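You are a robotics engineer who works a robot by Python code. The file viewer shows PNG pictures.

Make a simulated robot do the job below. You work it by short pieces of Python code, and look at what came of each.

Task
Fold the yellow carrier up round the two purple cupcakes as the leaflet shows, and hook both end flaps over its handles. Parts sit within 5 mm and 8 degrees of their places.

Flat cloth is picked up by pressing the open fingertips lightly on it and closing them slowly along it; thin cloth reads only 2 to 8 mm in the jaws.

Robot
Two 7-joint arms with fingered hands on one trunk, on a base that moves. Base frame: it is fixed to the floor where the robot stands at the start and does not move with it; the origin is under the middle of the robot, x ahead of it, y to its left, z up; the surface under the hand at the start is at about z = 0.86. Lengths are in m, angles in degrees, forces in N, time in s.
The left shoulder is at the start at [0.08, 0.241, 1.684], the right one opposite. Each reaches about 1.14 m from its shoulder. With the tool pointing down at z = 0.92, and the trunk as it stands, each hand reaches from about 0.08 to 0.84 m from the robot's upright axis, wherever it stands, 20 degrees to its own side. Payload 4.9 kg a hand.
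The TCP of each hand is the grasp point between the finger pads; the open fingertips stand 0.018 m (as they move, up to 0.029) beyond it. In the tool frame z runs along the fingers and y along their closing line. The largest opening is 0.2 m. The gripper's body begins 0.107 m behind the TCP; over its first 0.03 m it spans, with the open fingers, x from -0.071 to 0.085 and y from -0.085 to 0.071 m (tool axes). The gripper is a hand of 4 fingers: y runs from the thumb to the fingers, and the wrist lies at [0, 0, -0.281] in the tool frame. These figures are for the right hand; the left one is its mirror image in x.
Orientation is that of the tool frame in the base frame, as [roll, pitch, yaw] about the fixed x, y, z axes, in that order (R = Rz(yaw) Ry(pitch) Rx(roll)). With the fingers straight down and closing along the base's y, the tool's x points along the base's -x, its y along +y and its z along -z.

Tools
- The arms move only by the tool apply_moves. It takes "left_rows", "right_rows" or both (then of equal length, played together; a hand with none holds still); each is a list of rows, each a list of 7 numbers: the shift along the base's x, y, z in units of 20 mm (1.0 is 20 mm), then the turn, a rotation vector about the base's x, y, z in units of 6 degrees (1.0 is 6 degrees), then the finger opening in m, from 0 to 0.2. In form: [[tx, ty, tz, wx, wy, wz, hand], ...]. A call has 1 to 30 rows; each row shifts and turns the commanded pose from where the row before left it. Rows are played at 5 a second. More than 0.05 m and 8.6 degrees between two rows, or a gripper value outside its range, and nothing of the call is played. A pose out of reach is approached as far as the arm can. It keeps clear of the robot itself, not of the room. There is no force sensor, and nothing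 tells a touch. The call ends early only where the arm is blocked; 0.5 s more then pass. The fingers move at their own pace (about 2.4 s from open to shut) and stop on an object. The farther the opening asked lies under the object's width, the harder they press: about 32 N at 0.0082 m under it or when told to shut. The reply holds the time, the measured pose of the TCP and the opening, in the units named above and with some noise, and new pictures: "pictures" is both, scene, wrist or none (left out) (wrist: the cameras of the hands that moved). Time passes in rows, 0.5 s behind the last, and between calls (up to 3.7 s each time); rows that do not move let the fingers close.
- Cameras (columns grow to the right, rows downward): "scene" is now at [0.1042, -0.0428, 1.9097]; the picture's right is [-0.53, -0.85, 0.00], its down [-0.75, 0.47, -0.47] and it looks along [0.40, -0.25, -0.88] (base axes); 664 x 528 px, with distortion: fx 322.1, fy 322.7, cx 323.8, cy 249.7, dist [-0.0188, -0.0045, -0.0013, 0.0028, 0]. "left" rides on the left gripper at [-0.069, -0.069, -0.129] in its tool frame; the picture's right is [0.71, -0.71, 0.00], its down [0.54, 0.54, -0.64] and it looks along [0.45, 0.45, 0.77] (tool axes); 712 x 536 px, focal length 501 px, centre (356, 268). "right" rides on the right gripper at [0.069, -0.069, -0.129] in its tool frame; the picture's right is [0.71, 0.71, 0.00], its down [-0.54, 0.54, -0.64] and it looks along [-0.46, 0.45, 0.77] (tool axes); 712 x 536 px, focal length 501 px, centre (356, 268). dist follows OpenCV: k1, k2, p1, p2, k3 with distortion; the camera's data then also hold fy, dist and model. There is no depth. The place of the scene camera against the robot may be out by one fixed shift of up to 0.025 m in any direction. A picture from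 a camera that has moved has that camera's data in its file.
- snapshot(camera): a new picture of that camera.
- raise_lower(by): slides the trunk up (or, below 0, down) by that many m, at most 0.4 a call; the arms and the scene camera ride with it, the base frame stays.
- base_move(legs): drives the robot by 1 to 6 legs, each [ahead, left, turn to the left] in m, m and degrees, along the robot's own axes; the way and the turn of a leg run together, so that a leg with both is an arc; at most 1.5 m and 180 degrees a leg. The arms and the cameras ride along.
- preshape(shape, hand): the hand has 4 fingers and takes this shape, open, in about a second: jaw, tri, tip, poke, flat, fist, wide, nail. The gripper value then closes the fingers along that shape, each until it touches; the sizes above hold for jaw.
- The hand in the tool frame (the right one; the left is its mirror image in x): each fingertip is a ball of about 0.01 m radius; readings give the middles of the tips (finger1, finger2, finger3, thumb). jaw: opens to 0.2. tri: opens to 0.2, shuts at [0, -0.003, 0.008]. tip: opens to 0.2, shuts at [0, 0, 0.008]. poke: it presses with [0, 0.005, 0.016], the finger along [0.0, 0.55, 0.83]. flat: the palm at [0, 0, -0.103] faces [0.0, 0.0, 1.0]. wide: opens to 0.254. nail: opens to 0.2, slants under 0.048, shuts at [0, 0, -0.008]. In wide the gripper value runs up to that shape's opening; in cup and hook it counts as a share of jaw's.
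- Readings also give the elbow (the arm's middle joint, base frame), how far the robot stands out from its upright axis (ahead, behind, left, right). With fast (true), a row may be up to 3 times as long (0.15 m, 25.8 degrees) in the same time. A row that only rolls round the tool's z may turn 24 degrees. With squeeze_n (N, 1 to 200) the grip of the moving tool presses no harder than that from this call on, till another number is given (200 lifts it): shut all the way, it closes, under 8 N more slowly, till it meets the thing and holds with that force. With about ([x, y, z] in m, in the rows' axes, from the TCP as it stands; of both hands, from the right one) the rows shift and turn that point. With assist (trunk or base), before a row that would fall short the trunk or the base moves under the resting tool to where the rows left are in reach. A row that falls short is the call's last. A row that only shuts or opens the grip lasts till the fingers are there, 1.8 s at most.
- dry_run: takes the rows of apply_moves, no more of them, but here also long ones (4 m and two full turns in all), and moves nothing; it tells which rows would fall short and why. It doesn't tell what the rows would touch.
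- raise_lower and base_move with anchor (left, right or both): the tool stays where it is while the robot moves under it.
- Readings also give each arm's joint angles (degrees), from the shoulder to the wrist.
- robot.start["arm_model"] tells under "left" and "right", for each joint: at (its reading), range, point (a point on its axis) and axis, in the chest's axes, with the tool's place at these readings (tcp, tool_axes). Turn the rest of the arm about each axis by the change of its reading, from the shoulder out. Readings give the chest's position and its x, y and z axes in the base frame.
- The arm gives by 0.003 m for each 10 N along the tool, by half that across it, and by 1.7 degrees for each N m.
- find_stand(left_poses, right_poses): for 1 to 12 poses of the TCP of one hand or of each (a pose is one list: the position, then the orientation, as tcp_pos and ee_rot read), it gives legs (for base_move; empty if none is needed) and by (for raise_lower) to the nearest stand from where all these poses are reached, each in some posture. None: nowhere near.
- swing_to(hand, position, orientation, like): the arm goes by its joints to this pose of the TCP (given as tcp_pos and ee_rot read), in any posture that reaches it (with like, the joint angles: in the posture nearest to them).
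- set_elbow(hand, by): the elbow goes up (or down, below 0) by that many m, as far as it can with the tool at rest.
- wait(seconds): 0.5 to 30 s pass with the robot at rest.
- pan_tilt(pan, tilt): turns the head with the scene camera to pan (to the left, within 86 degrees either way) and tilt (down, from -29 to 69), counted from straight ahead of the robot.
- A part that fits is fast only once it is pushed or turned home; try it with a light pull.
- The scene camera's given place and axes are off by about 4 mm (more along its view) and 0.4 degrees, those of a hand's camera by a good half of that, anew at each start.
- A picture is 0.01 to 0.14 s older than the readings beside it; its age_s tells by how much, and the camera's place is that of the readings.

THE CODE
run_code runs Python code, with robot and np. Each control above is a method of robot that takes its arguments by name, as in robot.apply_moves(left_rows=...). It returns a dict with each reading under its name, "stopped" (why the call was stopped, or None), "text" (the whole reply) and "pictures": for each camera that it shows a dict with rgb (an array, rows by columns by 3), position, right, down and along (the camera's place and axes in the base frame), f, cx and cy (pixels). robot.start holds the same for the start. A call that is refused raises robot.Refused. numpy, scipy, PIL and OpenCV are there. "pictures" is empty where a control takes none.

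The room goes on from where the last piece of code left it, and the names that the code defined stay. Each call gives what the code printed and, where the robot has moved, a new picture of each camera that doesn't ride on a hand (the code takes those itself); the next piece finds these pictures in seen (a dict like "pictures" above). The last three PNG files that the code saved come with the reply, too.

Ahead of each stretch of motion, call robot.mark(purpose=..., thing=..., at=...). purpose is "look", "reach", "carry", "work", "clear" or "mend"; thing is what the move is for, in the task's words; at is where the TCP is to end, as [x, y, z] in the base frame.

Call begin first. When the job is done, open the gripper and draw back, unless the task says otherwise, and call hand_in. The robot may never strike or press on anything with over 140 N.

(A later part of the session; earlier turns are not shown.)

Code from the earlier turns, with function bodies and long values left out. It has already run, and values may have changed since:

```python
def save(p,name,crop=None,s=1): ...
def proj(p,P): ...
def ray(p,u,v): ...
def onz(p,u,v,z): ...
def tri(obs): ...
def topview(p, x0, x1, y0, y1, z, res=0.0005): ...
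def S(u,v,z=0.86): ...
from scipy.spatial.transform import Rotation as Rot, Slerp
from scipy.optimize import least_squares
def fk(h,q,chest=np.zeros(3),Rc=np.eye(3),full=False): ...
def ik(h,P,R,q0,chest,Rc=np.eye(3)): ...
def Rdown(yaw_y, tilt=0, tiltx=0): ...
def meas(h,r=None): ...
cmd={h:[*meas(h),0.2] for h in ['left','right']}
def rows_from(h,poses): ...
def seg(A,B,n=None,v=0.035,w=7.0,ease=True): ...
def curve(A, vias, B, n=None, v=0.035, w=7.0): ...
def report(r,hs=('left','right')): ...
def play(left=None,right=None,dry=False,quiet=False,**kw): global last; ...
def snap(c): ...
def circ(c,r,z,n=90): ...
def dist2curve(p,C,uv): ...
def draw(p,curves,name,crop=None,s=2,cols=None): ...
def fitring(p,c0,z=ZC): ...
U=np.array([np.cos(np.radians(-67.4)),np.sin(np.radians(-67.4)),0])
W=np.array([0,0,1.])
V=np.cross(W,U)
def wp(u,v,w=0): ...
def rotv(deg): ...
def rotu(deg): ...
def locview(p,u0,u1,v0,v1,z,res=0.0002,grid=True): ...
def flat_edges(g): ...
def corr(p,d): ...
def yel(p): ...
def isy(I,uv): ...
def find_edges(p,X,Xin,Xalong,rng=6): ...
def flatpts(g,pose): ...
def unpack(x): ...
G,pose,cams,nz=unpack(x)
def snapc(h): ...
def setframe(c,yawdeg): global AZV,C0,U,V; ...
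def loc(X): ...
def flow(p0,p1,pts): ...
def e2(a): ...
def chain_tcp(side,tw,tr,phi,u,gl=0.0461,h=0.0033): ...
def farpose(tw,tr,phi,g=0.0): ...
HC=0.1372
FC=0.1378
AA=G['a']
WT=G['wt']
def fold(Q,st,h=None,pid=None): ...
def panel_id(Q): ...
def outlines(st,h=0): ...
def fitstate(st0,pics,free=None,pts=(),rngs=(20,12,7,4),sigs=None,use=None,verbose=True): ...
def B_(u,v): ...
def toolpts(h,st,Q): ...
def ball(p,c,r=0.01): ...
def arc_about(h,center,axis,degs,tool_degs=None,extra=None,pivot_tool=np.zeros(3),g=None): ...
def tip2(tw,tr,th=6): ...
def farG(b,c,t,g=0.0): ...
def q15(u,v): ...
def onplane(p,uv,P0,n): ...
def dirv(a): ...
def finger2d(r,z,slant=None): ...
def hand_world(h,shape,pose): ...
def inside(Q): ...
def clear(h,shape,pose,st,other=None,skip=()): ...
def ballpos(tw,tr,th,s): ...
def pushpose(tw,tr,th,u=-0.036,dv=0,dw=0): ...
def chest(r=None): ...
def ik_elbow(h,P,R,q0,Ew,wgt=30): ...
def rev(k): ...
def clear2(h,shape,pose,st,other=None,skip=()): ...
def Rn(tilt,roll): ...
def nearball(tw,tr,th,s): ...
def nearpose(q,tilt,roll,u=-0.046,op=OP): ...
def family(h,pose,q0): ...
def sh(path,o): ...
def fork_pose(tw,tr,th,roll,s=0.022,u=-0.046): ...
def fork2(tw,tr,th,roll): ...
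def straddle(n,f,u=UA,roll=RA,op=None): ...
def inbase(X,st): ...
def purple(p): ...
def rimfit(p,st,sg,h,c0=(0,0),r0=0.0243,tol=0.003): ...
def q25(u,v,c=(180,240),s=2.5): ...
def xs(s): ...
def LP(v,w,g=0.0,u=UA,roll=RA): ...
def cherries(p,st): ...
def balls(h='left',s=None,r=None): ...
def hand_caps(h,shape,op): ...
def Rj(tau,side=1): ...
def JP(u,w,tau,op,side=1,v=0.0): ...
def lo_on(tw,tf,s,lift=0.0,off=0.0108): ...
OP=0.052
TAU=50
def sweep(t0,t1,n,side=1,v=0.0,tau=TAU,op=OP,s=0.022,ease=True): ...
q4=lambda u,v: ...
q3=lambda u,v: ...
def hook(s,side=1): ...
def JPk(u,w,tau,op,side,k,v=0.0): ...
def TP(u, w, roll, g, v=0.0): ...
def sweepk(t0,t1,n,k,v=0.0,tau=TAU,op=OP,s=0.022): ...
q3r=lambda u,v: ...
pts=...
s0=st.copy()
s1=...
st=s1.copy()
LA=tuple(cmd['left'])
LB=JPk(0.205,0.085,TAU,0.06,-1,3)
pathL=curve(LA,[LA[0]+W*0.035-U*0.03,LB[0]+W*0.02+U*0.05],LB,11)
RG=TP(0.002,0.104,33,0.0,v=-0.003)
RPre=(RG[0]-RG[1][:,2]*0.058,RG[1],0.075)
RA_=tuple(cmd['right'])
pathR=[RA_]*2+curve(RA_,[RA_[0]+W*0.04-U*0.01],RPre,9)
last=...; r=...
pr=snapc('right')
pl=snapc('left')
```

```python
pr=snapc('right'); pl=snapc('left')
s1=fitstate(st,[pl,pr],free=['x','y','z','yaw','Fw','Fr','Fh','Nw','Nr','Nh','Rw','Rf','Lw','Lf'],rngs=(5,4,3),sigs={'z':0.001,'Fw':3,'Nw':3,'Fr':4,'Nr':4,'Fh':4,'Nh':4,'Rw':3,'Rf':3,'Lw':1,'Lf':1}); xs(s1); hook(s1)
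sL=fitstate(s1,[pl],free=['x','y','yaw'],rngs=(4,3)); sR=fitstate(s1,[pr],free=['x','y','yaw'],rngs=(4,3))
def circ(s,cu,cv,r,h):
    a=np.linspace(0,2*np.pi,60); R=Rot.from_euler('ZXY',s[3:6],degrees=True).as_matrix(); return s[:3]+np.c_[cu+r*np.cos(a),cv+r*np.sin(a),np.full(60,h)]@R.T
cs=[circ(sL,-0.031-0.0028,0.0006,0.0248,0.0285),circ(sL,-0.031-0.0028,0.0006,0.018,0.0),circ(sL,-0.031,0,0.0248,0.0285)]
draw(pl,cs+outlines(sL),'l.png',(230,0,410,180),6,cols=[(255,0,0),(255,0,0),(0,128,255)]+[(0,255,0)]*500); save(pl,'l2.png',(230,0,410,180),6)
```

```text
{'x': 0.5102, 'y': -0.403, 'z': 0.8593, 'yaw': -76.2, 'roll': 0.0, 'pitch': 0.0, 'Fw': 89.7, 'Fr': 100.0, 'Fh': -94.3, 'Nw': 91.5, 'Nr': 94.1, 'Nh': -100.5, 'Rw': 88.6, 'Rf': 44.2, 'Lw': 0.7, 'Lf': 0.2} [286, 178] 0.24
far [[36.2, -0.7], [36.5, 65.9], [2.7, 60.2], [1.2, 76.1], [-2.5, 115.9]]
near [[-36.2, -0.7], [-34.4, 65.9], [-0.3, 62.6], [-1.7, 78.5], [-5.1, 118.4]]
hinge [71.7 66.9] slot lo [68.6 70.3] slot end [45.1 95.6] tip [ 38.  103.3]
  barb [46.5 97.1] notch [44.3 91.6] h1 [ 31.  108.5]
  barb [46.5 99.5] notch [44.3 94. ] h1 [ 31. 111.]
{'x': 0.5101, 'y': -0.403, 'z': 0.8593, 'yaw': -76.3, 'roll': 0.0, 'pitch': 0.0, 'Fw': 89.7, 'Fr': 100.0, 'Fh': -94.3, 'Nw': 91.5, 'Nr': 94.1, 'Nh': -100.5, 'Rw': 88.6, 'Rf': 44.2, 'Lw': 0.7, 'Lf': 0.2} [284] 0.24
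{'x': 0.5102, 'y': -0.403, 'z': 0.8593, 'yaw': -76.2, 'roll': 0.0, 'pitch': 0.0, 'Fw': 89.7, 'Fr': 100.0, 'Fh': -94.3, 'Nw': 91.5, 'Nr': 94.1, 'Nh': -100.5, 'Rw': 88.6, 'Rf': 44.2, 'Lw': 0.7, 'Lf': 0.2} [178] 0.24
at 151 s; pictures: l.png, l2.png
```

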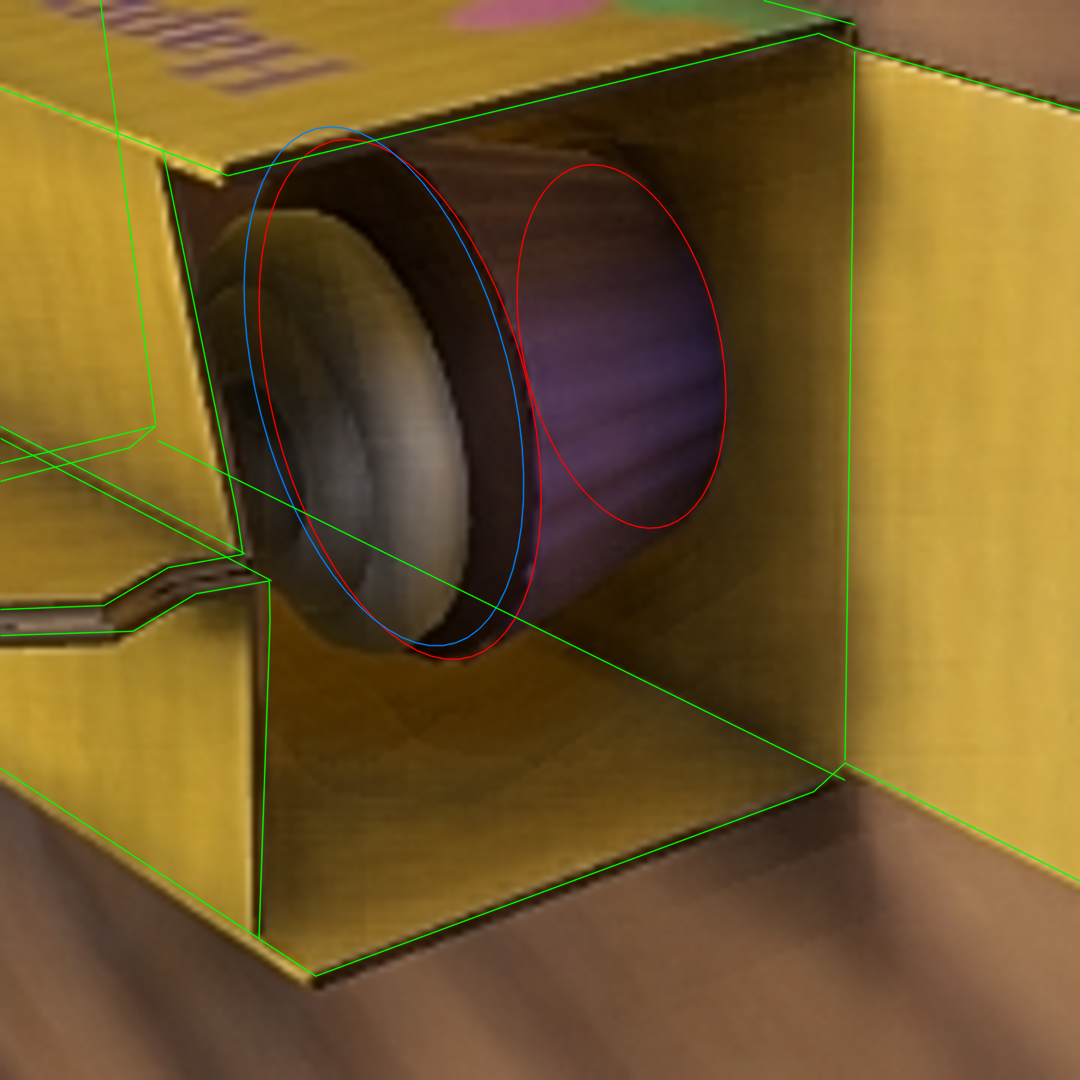

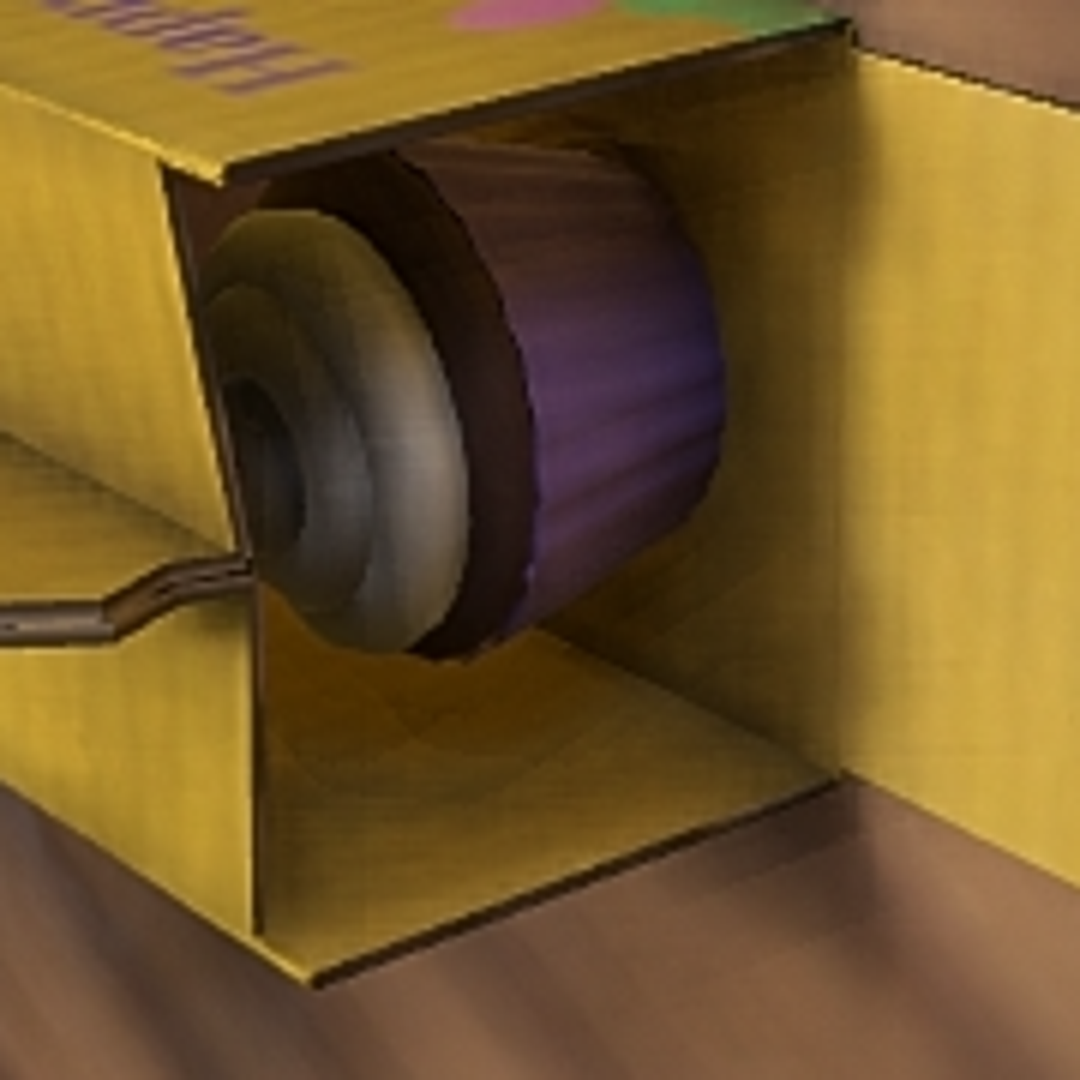

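```python
st=s1.copy()
draw(pl,outlines(st),'l.png',(100,20,290,170),6); save(pl,'l2.png',(100,20,290,170),6); save(pr,'r.png',(270,0,600,210),3.5)
```

```text
at 151 s; pictures: l.png, l2.png, r.png
```

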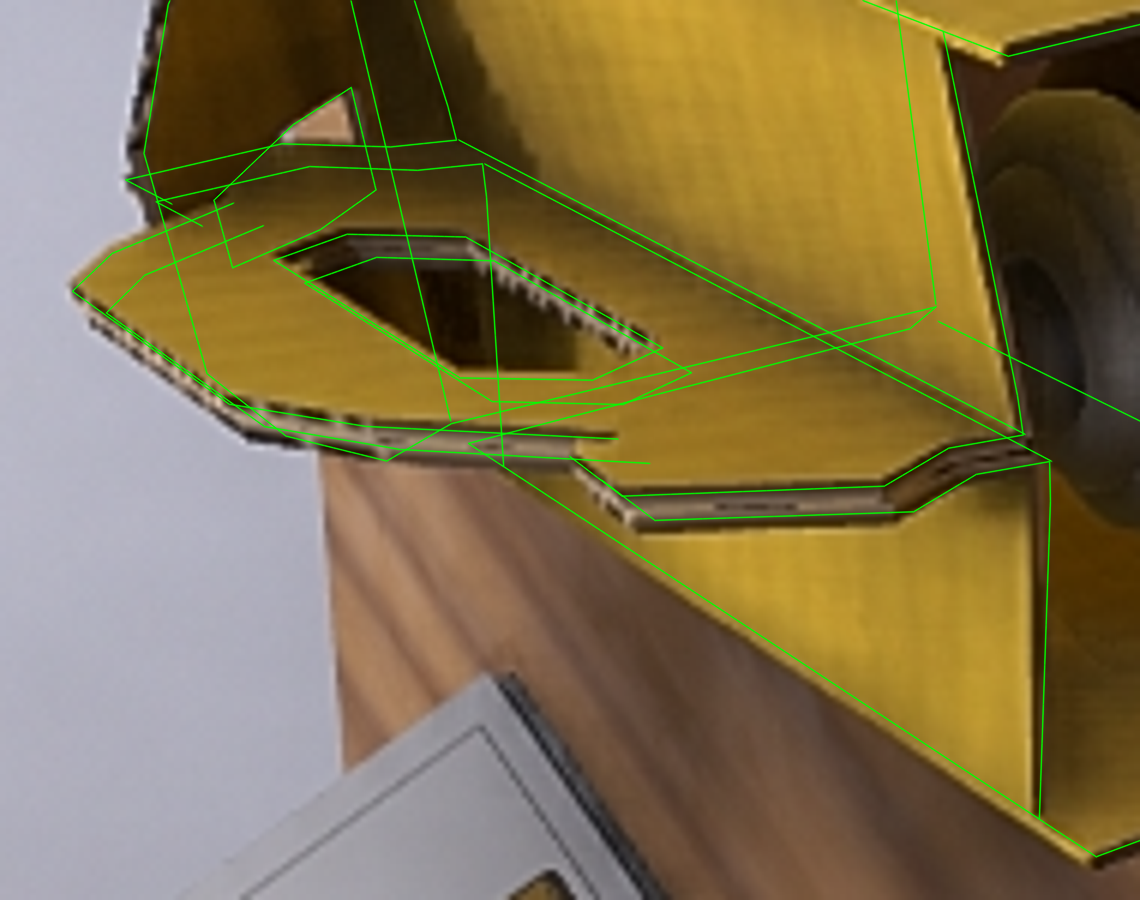

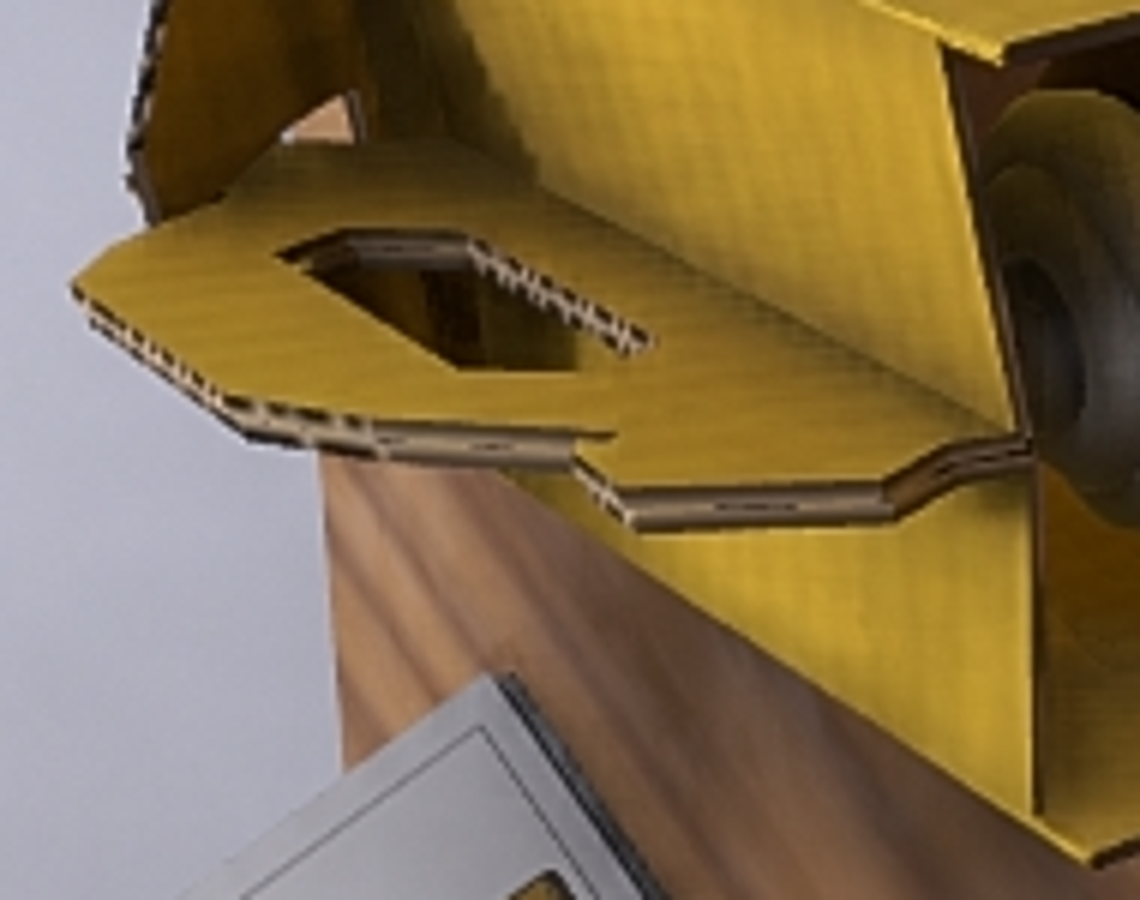

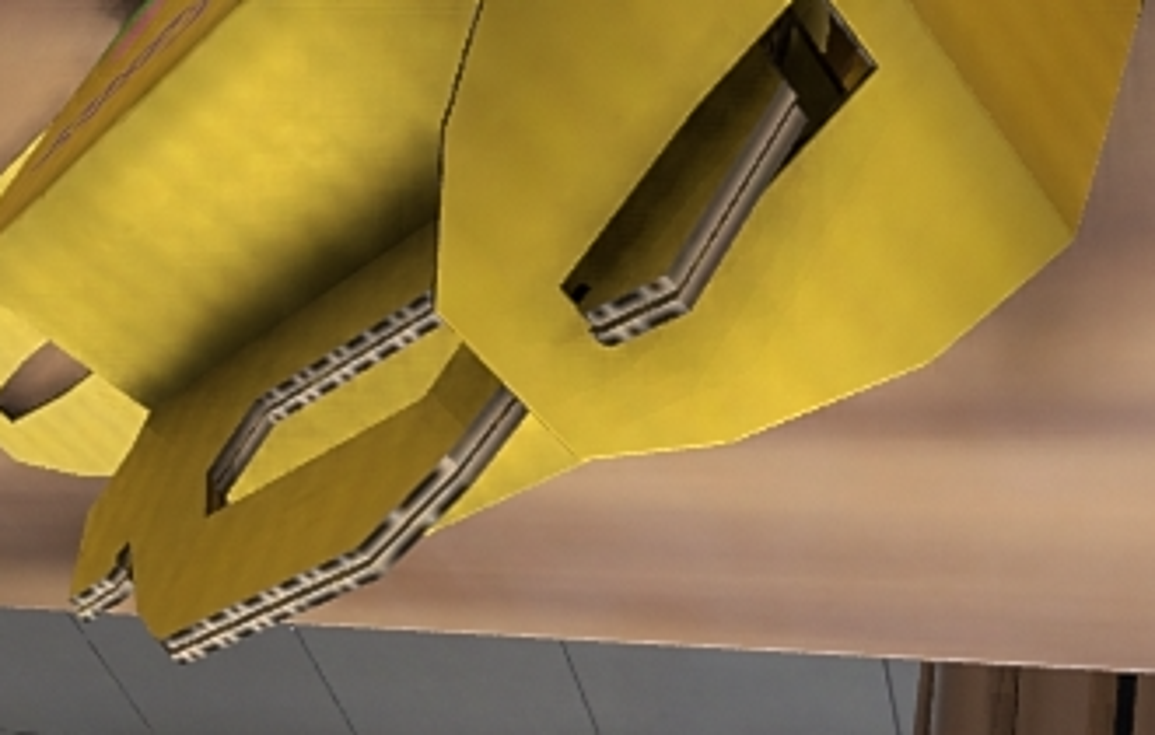

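```python
qL=lambda u,v:q25(u,v,(100,20),6); qR=lambda u,v:q25(u,v,(270,0),3.5)
def hfit(obs,s,free_off=True):
    # obs: (pic,(u,s_on_handle),px); returns crease v,w and tilt in the base's frame, per-camera pixel offsets fixed at zero
    R=Rot.from_euler('ZXY',s[3:6],degrees=True).as_matrix()
    def f(x):
        return np.concatenate([proj(p,(s[:3]+R@np.array([q[0],x[0]+q[1]*np.sin(np.radians(x[2])),x[1]+q[1]*np.cos(np.radians(x[2]))]))[None])[0]-uv for p,q,uv in obs])
    o=least_squares(f,[0,0.063,0],x_scale=[0.001,0.001,1]); return (o.x*[1000,1000,1]).round(1),o.fun.round(1)
H=lambda k,sg=1:(sg*G[k+'u'],G[k+'v']-HC)
obsL=[(pl,H('e2',-1),qL(632,508)),(pl,H('e1',-1),qL(888,503)),(pl,(-G['ru'],0),qL(1028,447)),(pl,H('h2',-1),qL(237,417)),(pl,H('h2',1),qL(83,305))]
obsR=[(pr,H('e2'),qR(679,295)),(pr,H('e3'),qR(601,331)),(pr,H('e1'),qR(795,101)),(pr,H('h2'),qR(371,564)),(pr,H('h2',-1),qR(174,650)),(pr,H('e2',-1),qR(80,606))]
for o in (obsL,obsR,obsL+obsR): print(hfit(o,st))
```

```text
(array([ 1.1, 62.2, -5. ]), array([-0.4,  0.4,  0.4, -0.5,  0.4,  0.2,  0.1,  0.1, -0.4, -0.1]))
(array([ 1.3, 61.1, -5.4]), array([ 0.7, -0.8, -1.5,  0.6,  1.4, -1. , -0.1, -0.2,  0.2,  0.5, -0.2,  1.5]))
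(array([ 1.3, 61.5, -5.3]), array([ 0.8,  0.1,  1.6, -0.5,  1.5,  0.4,  1.4, -0.3,  0.8, -0.5,  0.1, -0.1, -2.1,  1.3,  0.9, -0.3, -0.9,  0.4, -0.5,  1.1, -0.8,  2.1]))
at 151 s; pictures: none, as the robot has not moved
```

```python
setframe(np.array([0.5102,-0.4030,0.8600]),-76.25); st[6:12]=[90,97.3,-92,92.2,95,-102.5]; st[14:16]=0
def TPt(u,w,roll,g,v,tilt):
    P,R,_=TP(u,w,roll,g,v); R2=rotu(tilt)@R; return (wp(u,v,w)-R2[:,2]*0.008,R2,g)
print(np.round(np.c_[U,V,W].T@TPt(0,0,0,0,0,5.3)[1][:,2],3))
RG=TPt(0.001,0.1025,33,0.026,-0.0026,5.3)
RA_=tuple(cmd['right']); pathR=seg((RA_[0],RA_[1],0.026),RG,10)
LPre=JPk(0.200,0.0115,TAU,OP,-1,3)
LA=tuple(cmd['left']); LM=(LA[0]+(LPre[0]-LA[0])*0.45,LPre[1],OP)
pathL=seg((LA[0],LA[1],OP),LM,7,ease=False)+seg(LM,LPre,6)
for i,(l,r_) in enumerate(zip(pathL,pathR+[RG]*3)):
    g=max(OP,0.2-0.0167*max(0,i-1)); a=clear2('left','jaw',(l[0],l[1],g),st,other=('right','tip',r_)); b=clear2('right','tip',(r_[0],r_[1],max(0.026,0.2-0.0167*i)),st); print(round(g,3),a['card'],a['table'],a['hand'],'|',b['card'],b['table'],b['leaf'])
play(left=pathL,right=pathR,dry=True)
d=robot.dry_run(right_rows=rows_from('right',[RG,(RG[0]+W*0.035,RG[1],0.026),TPt(0.001,0.100,33,0.026,0.002,0)])); print(d['text'])
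```

```text
[ 0.     0.092 -0.996]
0.2 (83, 23, 'Lflap') (33, 23) (105, 2, 23) | (84, 3, 'Rwall') (78, 3) 182
0.2 (81, 23, 'Lflap') (28, 23) (103, 1, 23) | (80, 3, 'Rwall') (74, 3) 186
0.183 (74, 23, 'Lflap') (28, 23) (101, 1, 23) | (75, 33, 'Rflap') (68, 3) 184
0.167 (68, 33, 'Lflap') (28, 23) (98, 1, 23) | (67, 33, 'Rflap') (63, 3) 182
0.15 (61, 33, 'Lflap') (27, 23) (96, 1, 23) | (59, 33, 'Rflap') (57, 3) 180
0.133 (55, 33, 'Lflap') (27, 23) (94, 1, 23) | (52, 33, 'Rflap') (51, 3) 178
0.117 (49, 33, 'Lflap') (27, 23) (92, 1, 23) | (44, 13, 'Nroof') (45, 3) 176
0.1 (43, 33, 'Lflap') (26, 23) (91, 1, 23) | (35, 13, 'Nroof') (40, 3) 174
0.083 (36, 33, 'Lflap') (23, 23) (91, 0, 23) | (28, 13, 'Nroof') (35, 3) 172
0.066 (28, 33, 'Lflap') (19, 23) (93, 0, 23) | (23, 33, 'Fhandle') (32, 3) 171
0.052 (21, 33, 'Lflap') (15, 23) (99, 0, 23) | (14, 33, 'Fhandle') (32, 3) 171
0.052 (16, 33, 'Lflap') (8, 23) (104, 0, 23) | (11, 33, 'Fhandle') (32, 3) 171
0.052 (12, 33, 'Lflap') (2, 23) (108, 0, 23) | (11, 33, 'Fhandle') (32, 3) 171
every row is in reach
left fingertips at the last pose, as now bent (base frame): [[0.402, -0.291, 0.951], [0.552, -0.254, 0.95], [0.529, -0.158, 0.832], [0.379, -0.195, 0.832]]
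right fingertips at the last pose, as now bent (base frame): [[0.543, -0.531, 0.902], [0.401, -0.429, 0.952], [0.471, -0.297, 1.059], [0.612, -0.377, 0.973]]
every row is in reach
right fingertips at the last pose, as now bent (base frame): [[0.542, -0.532, 0.899], [0.405, -0.428, 0.959], [0.484, -0.294, 1.057], [0.617, -0.376, 0.96]]
at 151 s; pictures: scene
```

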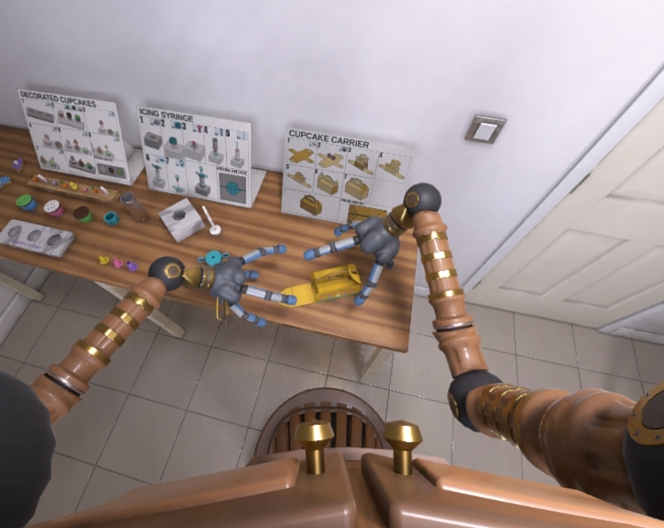

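```python
LPre=JPk(0.200,0.0128,TAU,OP,-1,3); LM=(LA[0]+(LPre[0]-LA[0])*0.45,LPre[1],OP)
pathL=seg((LA[0],LA[1],OP),LM,7,ease=False)+seg(LM,LPre,6)
robot.mark(purpose='reach',thing='handles of the yellow carrier',at=RG[0].tolist())
r=play(left=pathL,right=pathR)
print(balls(),balls('right'))
pr=snapc('right'); pl=snapc('left')
draw(pl,outlines(st),'l.png',None,1.5); save(pr,'r.png',None,1.5)
```

```text
left tcp [ 0.463  -0.2191  0.8995] err mm [-2.1 -0.4  2.1] rot err [-0.2 -0.1  0.2] grip 0.0516 q [-78.9, -36.1, 53.9, 93.2, 83.0, -52.2, -36.7]
right tcp [ 0.5059 -0.4082  0.9691] err mm [-2.4  0.8 -0.1] rot err [-0.4  0.2 -0.1] grip 0.0295 q [72.5, 11.9, -90.5, 99.9, 44.0, -90.2, -172.3]
[[-167.9  -26.4   53.7]
 [-167.6   22.6   53.7]
 [-199.7   23.4   15.8]
 [-200.4  -27.4   15.9]] [[ 132.5    0.9   42.7]
 [   0.6  -24.3  102.4]
 [-111.2  -12.5  195.8]
 [  -0.1   19.9  105.2]]
at 154 s; pictures: scene, l.png, r.png
```

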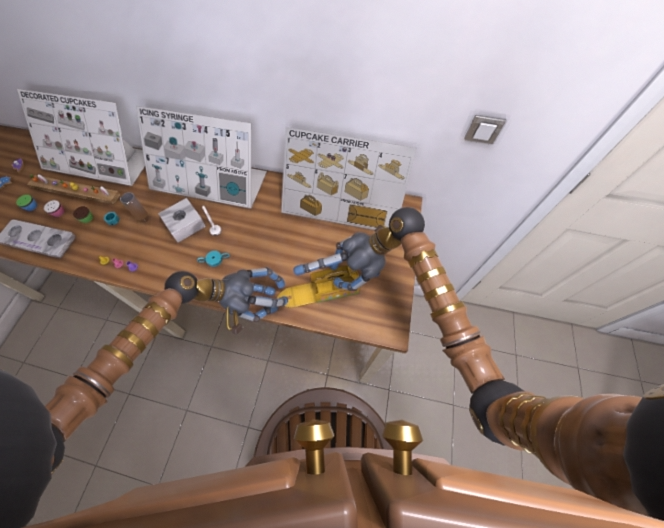

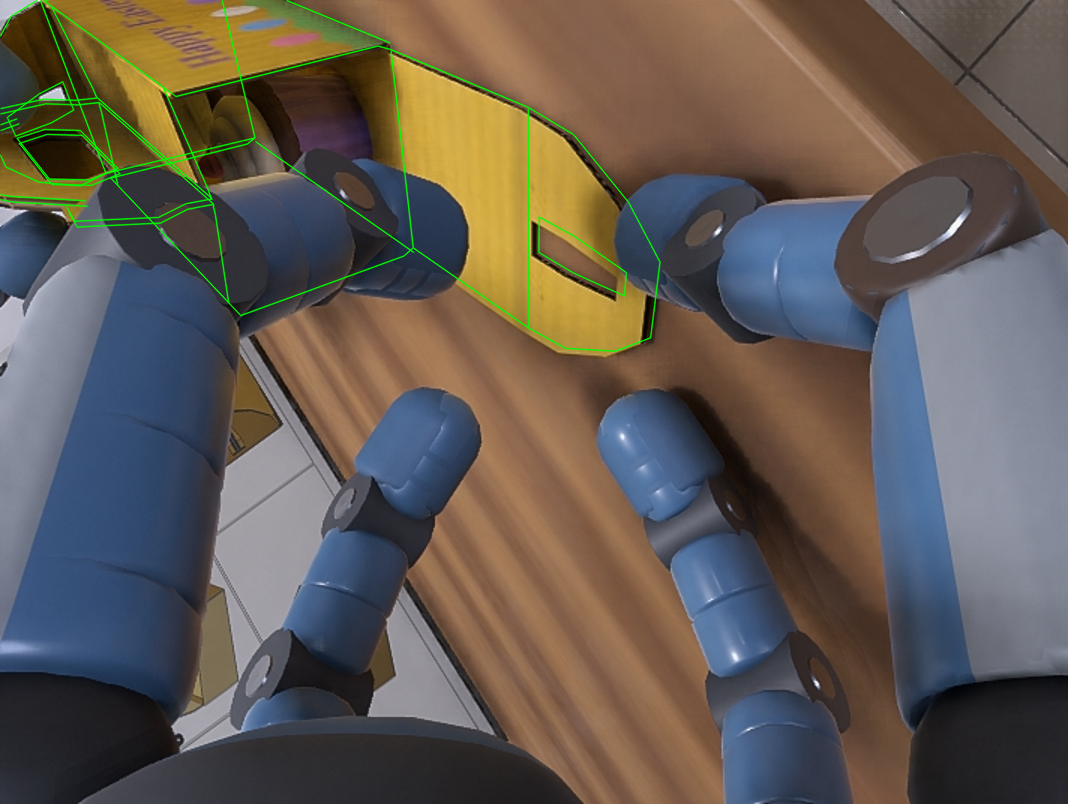

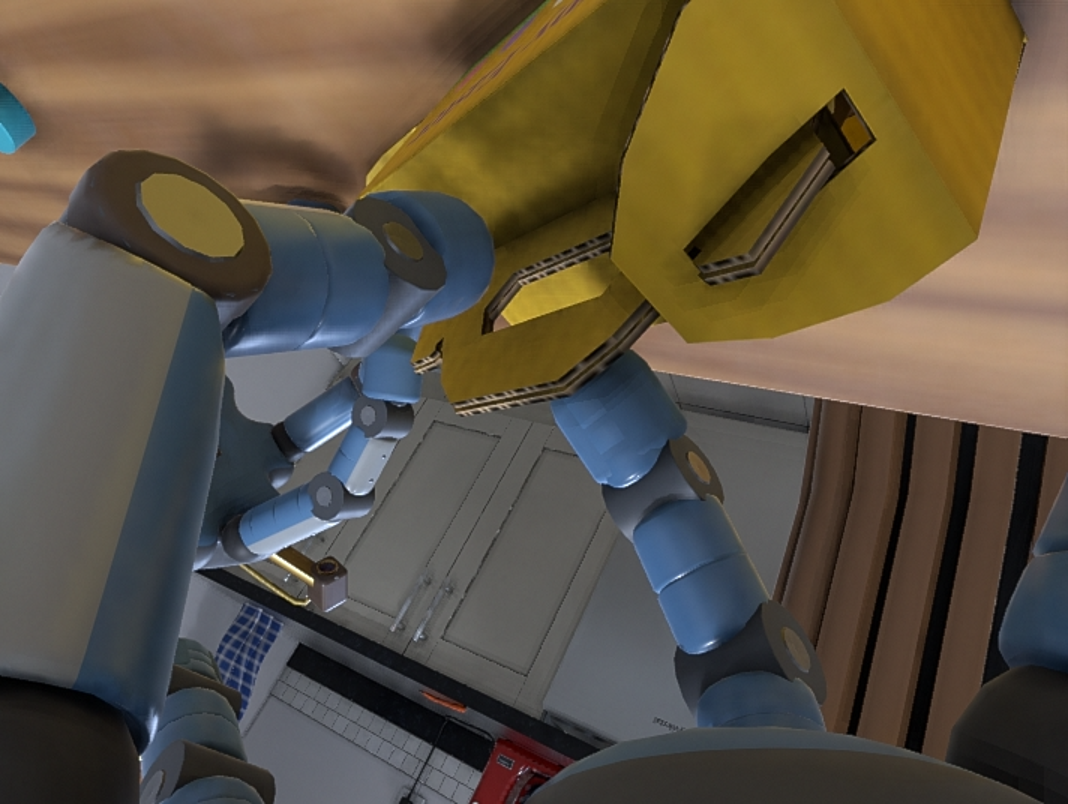

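```python
pr=snapc('right')
obsR=[(pr,H('e2'),q15(755,266)),(pr,H('e3'),q15(706,274)),(pr,H('e1'),q15(833,163)),(pr,H('h2'),q15(567,387)),(pr,H('h2',-1),q15(458,409)),(pr,H('e2',-1),q15(417,367))]
print(hfit(obsR,st)); print(last['right_elbow'],last['left_elbow'],last['stands out'],last['right_fingertips'])
```

```text
(array([-0.3, 61.2, -3.5]), array([ 2. , -1.2, -1.2,  2.7,  1.3, -2.3, -1.5,  0.1, -0.1, -0.2,  0.3,  1.6]))
[0.1268, -0.6952, 1.176] [0.0474, 0.1072, 1.2408] [0.644, 0.3, 0.577, 0.39] [[0.1445, -0.0006, -0.0125], [0.0002, 0.0195, 0.0067], [-0.1436, -0.0003, -0.0105], [0.0001, -0.0248, 0.008]]
at 154 s; pictures: none, as the robot has not moved
```

```python
A=tuple(cmd['right']); G1=(A[0]+V*0.0015,A[1],0.0); G2=(G1[0]+W*0.031,A[1],0.0)
robot.mark(purpose='work',thing='handles of the yellow carrier',at=G2[0].tolist())
r=play(right=[G1]*3+seg(G1,G2,6),squeeze_n=200)
print(balls(),balls('right'))
pr=snapc('right'); pl=snapc('left')
s0=st.copy(); s0[2]+=0.035
draw(pl,outlines(s0),'l.png',None,1.5); save(pr,'r.png',None,1.5)
```

```text
right tcp [ 0.5077 -0.4069  1.0009] err mm [-2.1  1.7  0.7] rot err [-0.4  0.2 -0.1] grip 0.0001 q [68.9, 22.2, -95.1, 103.4, 52.2, -85.6, -162.6]
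[[-168.1  -26.4   53.7]
 [-167.8   22.6   53.7]
 [-199.9   23.3   15.8]
 [-200.6  -27.4   15.9]] [[ 107.2    2.9   71.2]
 [  -1.   -11.2  134.4]
 [-106.    -9.3  210.1]
 [  -0.6    6.1  136.9]]
at 157 s; pictures: scene, l.png, r.png
```

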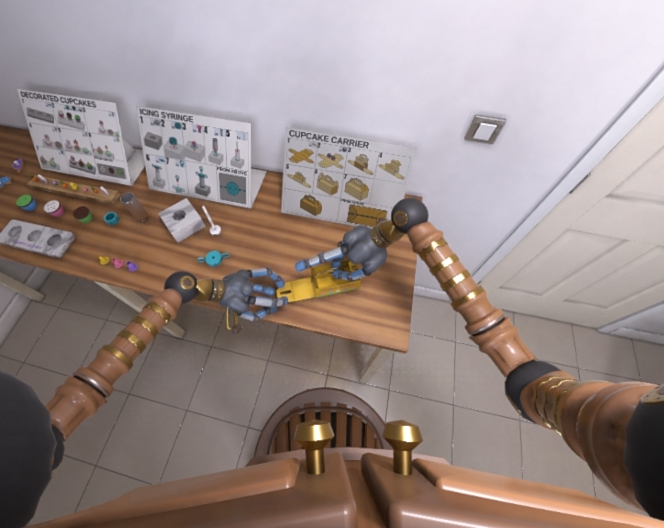

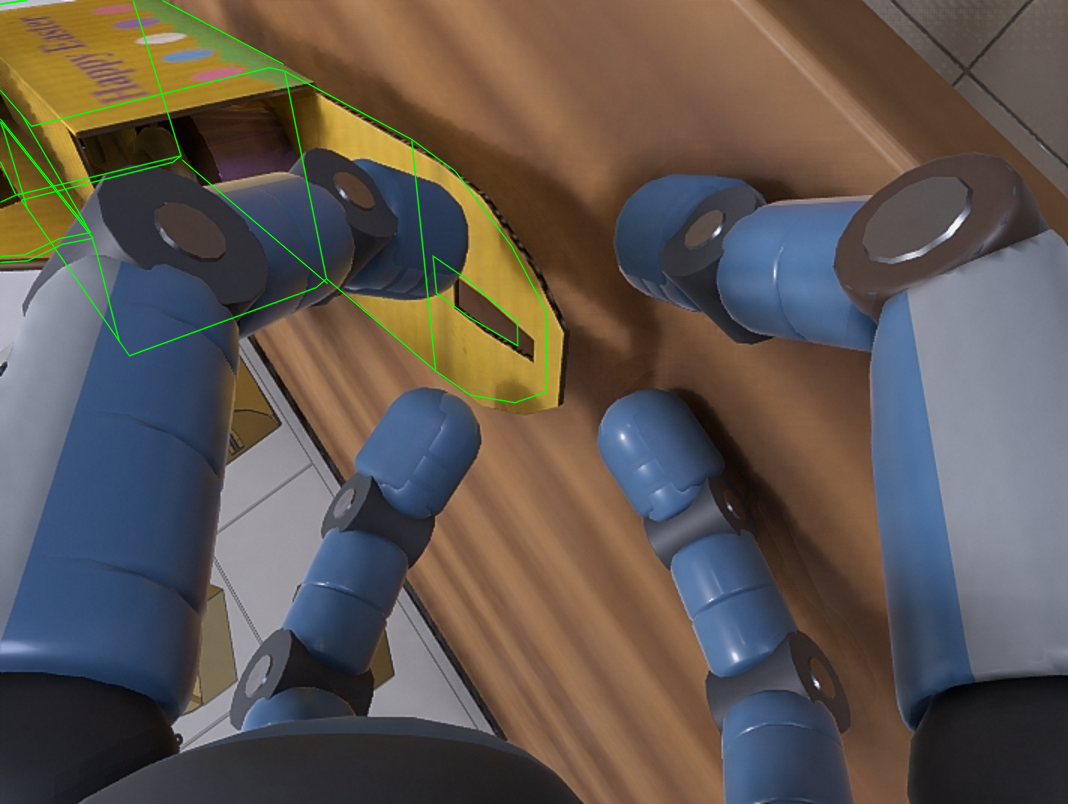

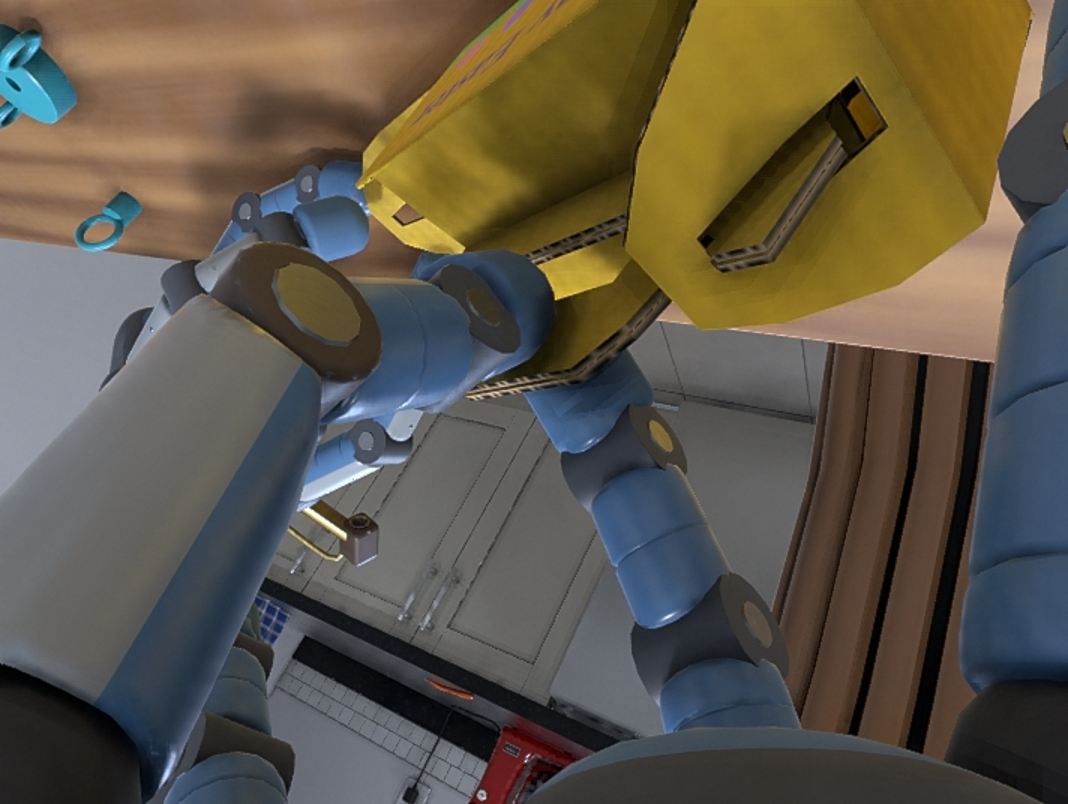

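```python
pr=snapc('right'); pl=snapc('left')
pts=[(pl,(-G['s1u'],-G['s1v']),q15(457,279)),(pl,(-G['s1u'],G['s1v']),q15(457,308)),(pl,(-G['f3u'],-G['f3v']),q15(567,332)),(pl,(-G['f3u'],G['f3v']),q15(561,405)),(pl,(-AA,-G['bv']),q15(312,85)),(pl,(-AA,-WT),q15(76,135)),
     (pr,(G['s1u'],G['s1v']),q15(857,78)),(pr,(G['s1u'],-G['s1v']),q15(887,126)),(pr,(G['s3u'],G['s3v']),q15(699,239)),(pr,(G['f3u'],G['f3v']),q15(627,249)),(pr,(G['f3u'],-G['f3v']),q15(699,328)),(pr,(G['f1u'],-G['f1v']),q15(897,286)),(pr,(FC,-G['ew']),q15(984,221)),(pr,(-AA,WT),q15(359,187))]
s0=st.copy(); s0[2]+=0.030
s1=fitstate(s0,[pl,pr],free=['x','y','z','yaw','roll','pitch','Rw','Rf'],pts=pts,rngs=(1,3,3),sigs={'z':0.01,'pitch':5,'Rw':3,'Rf':3})
draw(pl,outlines(s1),'l.png',None,1.5); draw(pr,outlines(s1),'r.png',None,1.5); print(loc(s1[:3]))
print(np.round([loc(x)*1000 for x in fold(np.array([[-0.16,0.026],[-0.16,-0.026],[-0.187,0]]),s1)[0]],1))
obsR=[(pr,H('e2'),q15(771,255)),(pr,H('e3'),q15(717,264)),(pr,H('e1'),q15(843,147)),(pr,H('h2'),q15(580,375)),(pr,H('h2',-1),q15(469,394))]; print(hfit(obsR,s1))
```

```text
{'x': 0.5166, 'y': -0.4039, 'z': 0.8876, 'yaw': -77.4, 'roll': 2.3, 'pitch': -0.4, 'Fw': 90.0, 'Fr': 97.3, 'Fh': -92.0, 'Nw': 92.2, 'Nr': 95.0, 'Nh': -102.5, 'Rw': 89.2, 'Rf': 43.1, 'Lw': 0.0, 'Lf': 0.0} [137, 111] 0.32
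[[-1.4, -4.2], [-0.8, -0.3], [0.3, -0.1], [-0.1, -0.1], [0.5, -0.6], [-0.7, 0.3], [-1.5, -2.7], [-0.1, -0.2], [-1.2, -2.6], [-1.5, -0.5], [0.0, 0.7], [-0.3, -1.3], [-2.1, 2.4], [-0.2, 2.3]]
[0.0024 0.006  0.0276]
[[-157.    35.2   26.8]
 [-158.1  -16.7   24.7]
 [-184.6    9.8   25.6]]
(array([ 1.2, 62. , -4.5]), array([ 1.3, -1.7,  0.1,  1.2,  3.1, -2.5, -1.5,  1.5, -1.6,  2.4]))
at 157 s; pictures: l.png, r.png
```

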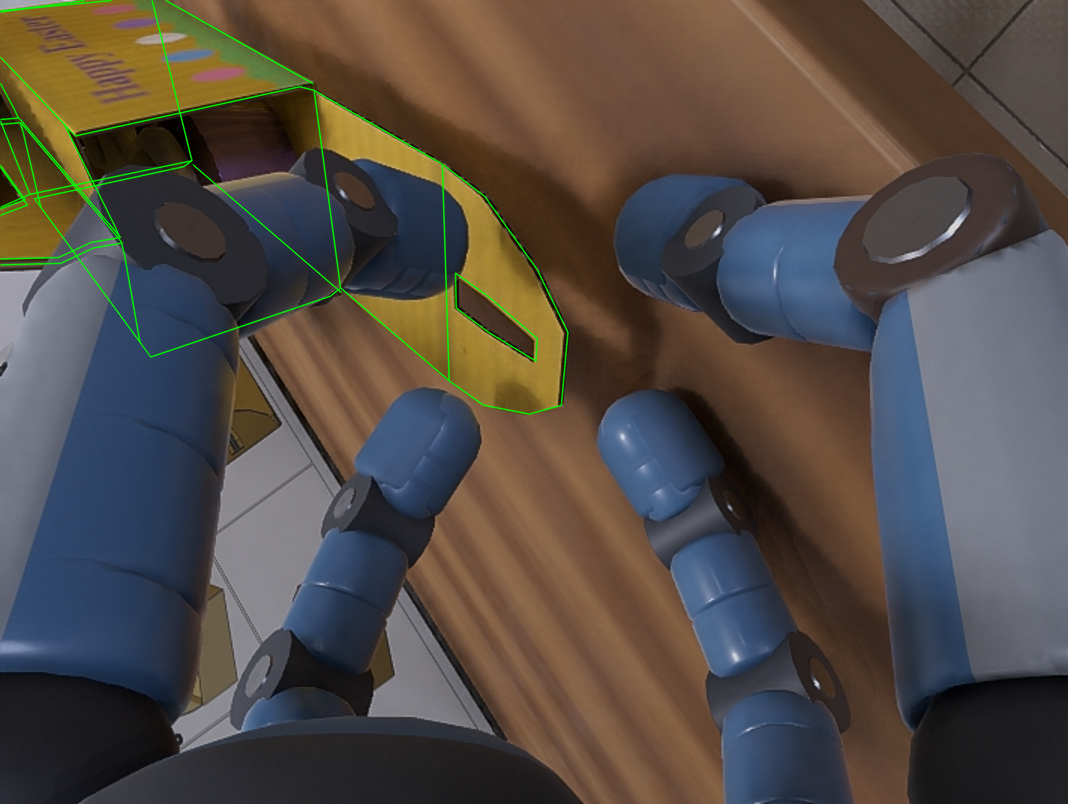

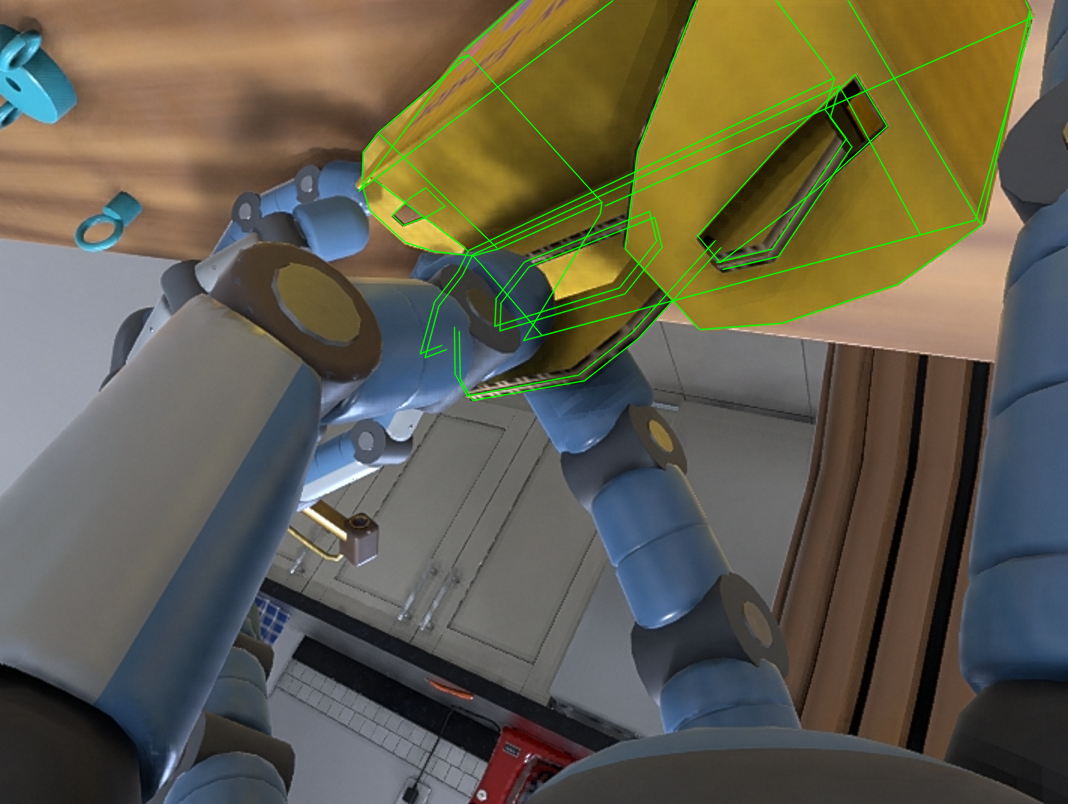

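```python
def about(pose,R,pt,d=np.zeros(3)): return (pt+R@(pose[0]-pt)+d,R@pose[1],pose[2])
A=tuple(cmd['right']); pin=A[0]+A[1][:,2]*0.008
G3=about(A,rotu(-2.3),pin,W*0.008)
G4=(G3[0]-W*0.0356,G3[1],0.0); crease=G4[0]+G4[1][:,2]*0.008-W*0.045+V*0.0035
G5=about(G4,rotu(-4.0),crease,-W*0.002)
LA=tuple(cmd['left']); L1=JPk(0.199,0.0115,TAU,OP,-1,3,v=0.0065); L2=JPk(0.157,0.0115,TAU,OP,-1,3,v=0.0062)
pathR=seg(A,G3,3)+[G3]*3+seg(G3,G4,7)+seg(G4,G5,3)
pathL=seg(LA,L1,3,ease=False)+seg(L1,L2,4)
d=robot.dry_run(left_rows=rows_from('left',pathL+[L2]*9),right_rows=rows_from('right',pathR)); print(d['text'][:120]); print(loc(G5[0]+G5[1][:,2]*0.008))
if 'every row is in reach' in d['text']:
    robot.mark(purpose='reach',thing='left end flap of the yellow carrier',at=L2[0].tolist())
    r=play(left=pathL,right=pathR)
    print(balls(),balls('right'))
    pr=snapc('right'); pl=snapc('left')
    s0=st.copy(); s0[14:16]=[15,3]
    draw(pl,outlines(s0),'l.png',None,1.5); save(pr,'r.png',None,1.5)
```

```text
every row is in reach
left fingertips at the last pose, as now bent (base frame): [[0.462, -0.286, 0.911], [0.51, -0.274
[0.001 0.002 0.104]
left tcp [ 0.4799 -0.2583  0.8958] err mm [-1.4  0.7 -0.3] rot err [-0.2 -0.   0.2] grip 0.0516 q [-82.9, -33.2, 55.3, 92.3, 79.5, -50.8, -32.9]
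right tcp [ 0.5114 -0.4075  0.9735] err mm [-2.2  0.2  2.8] rot err [-0.1  0.1  0.2] grip 0.0001 q [59.7, 24.1, -88.8, 95.8, 55.7, -86.2, -161.3]
[[-125.7  -19.3   50. ]
 [-125.5   29.7   50. ]
 [-157.6   30.5   11.3]
 [-158.3  -20.3   12.2]] [[109.8  -1.2  43.8]
 [  0.5  -8.5 107.9]
 [-95.6   0.4 173. ]
 [  0.7   8.3 108.7]]
at 160 s; pictures: scene, l.png, r.png
```

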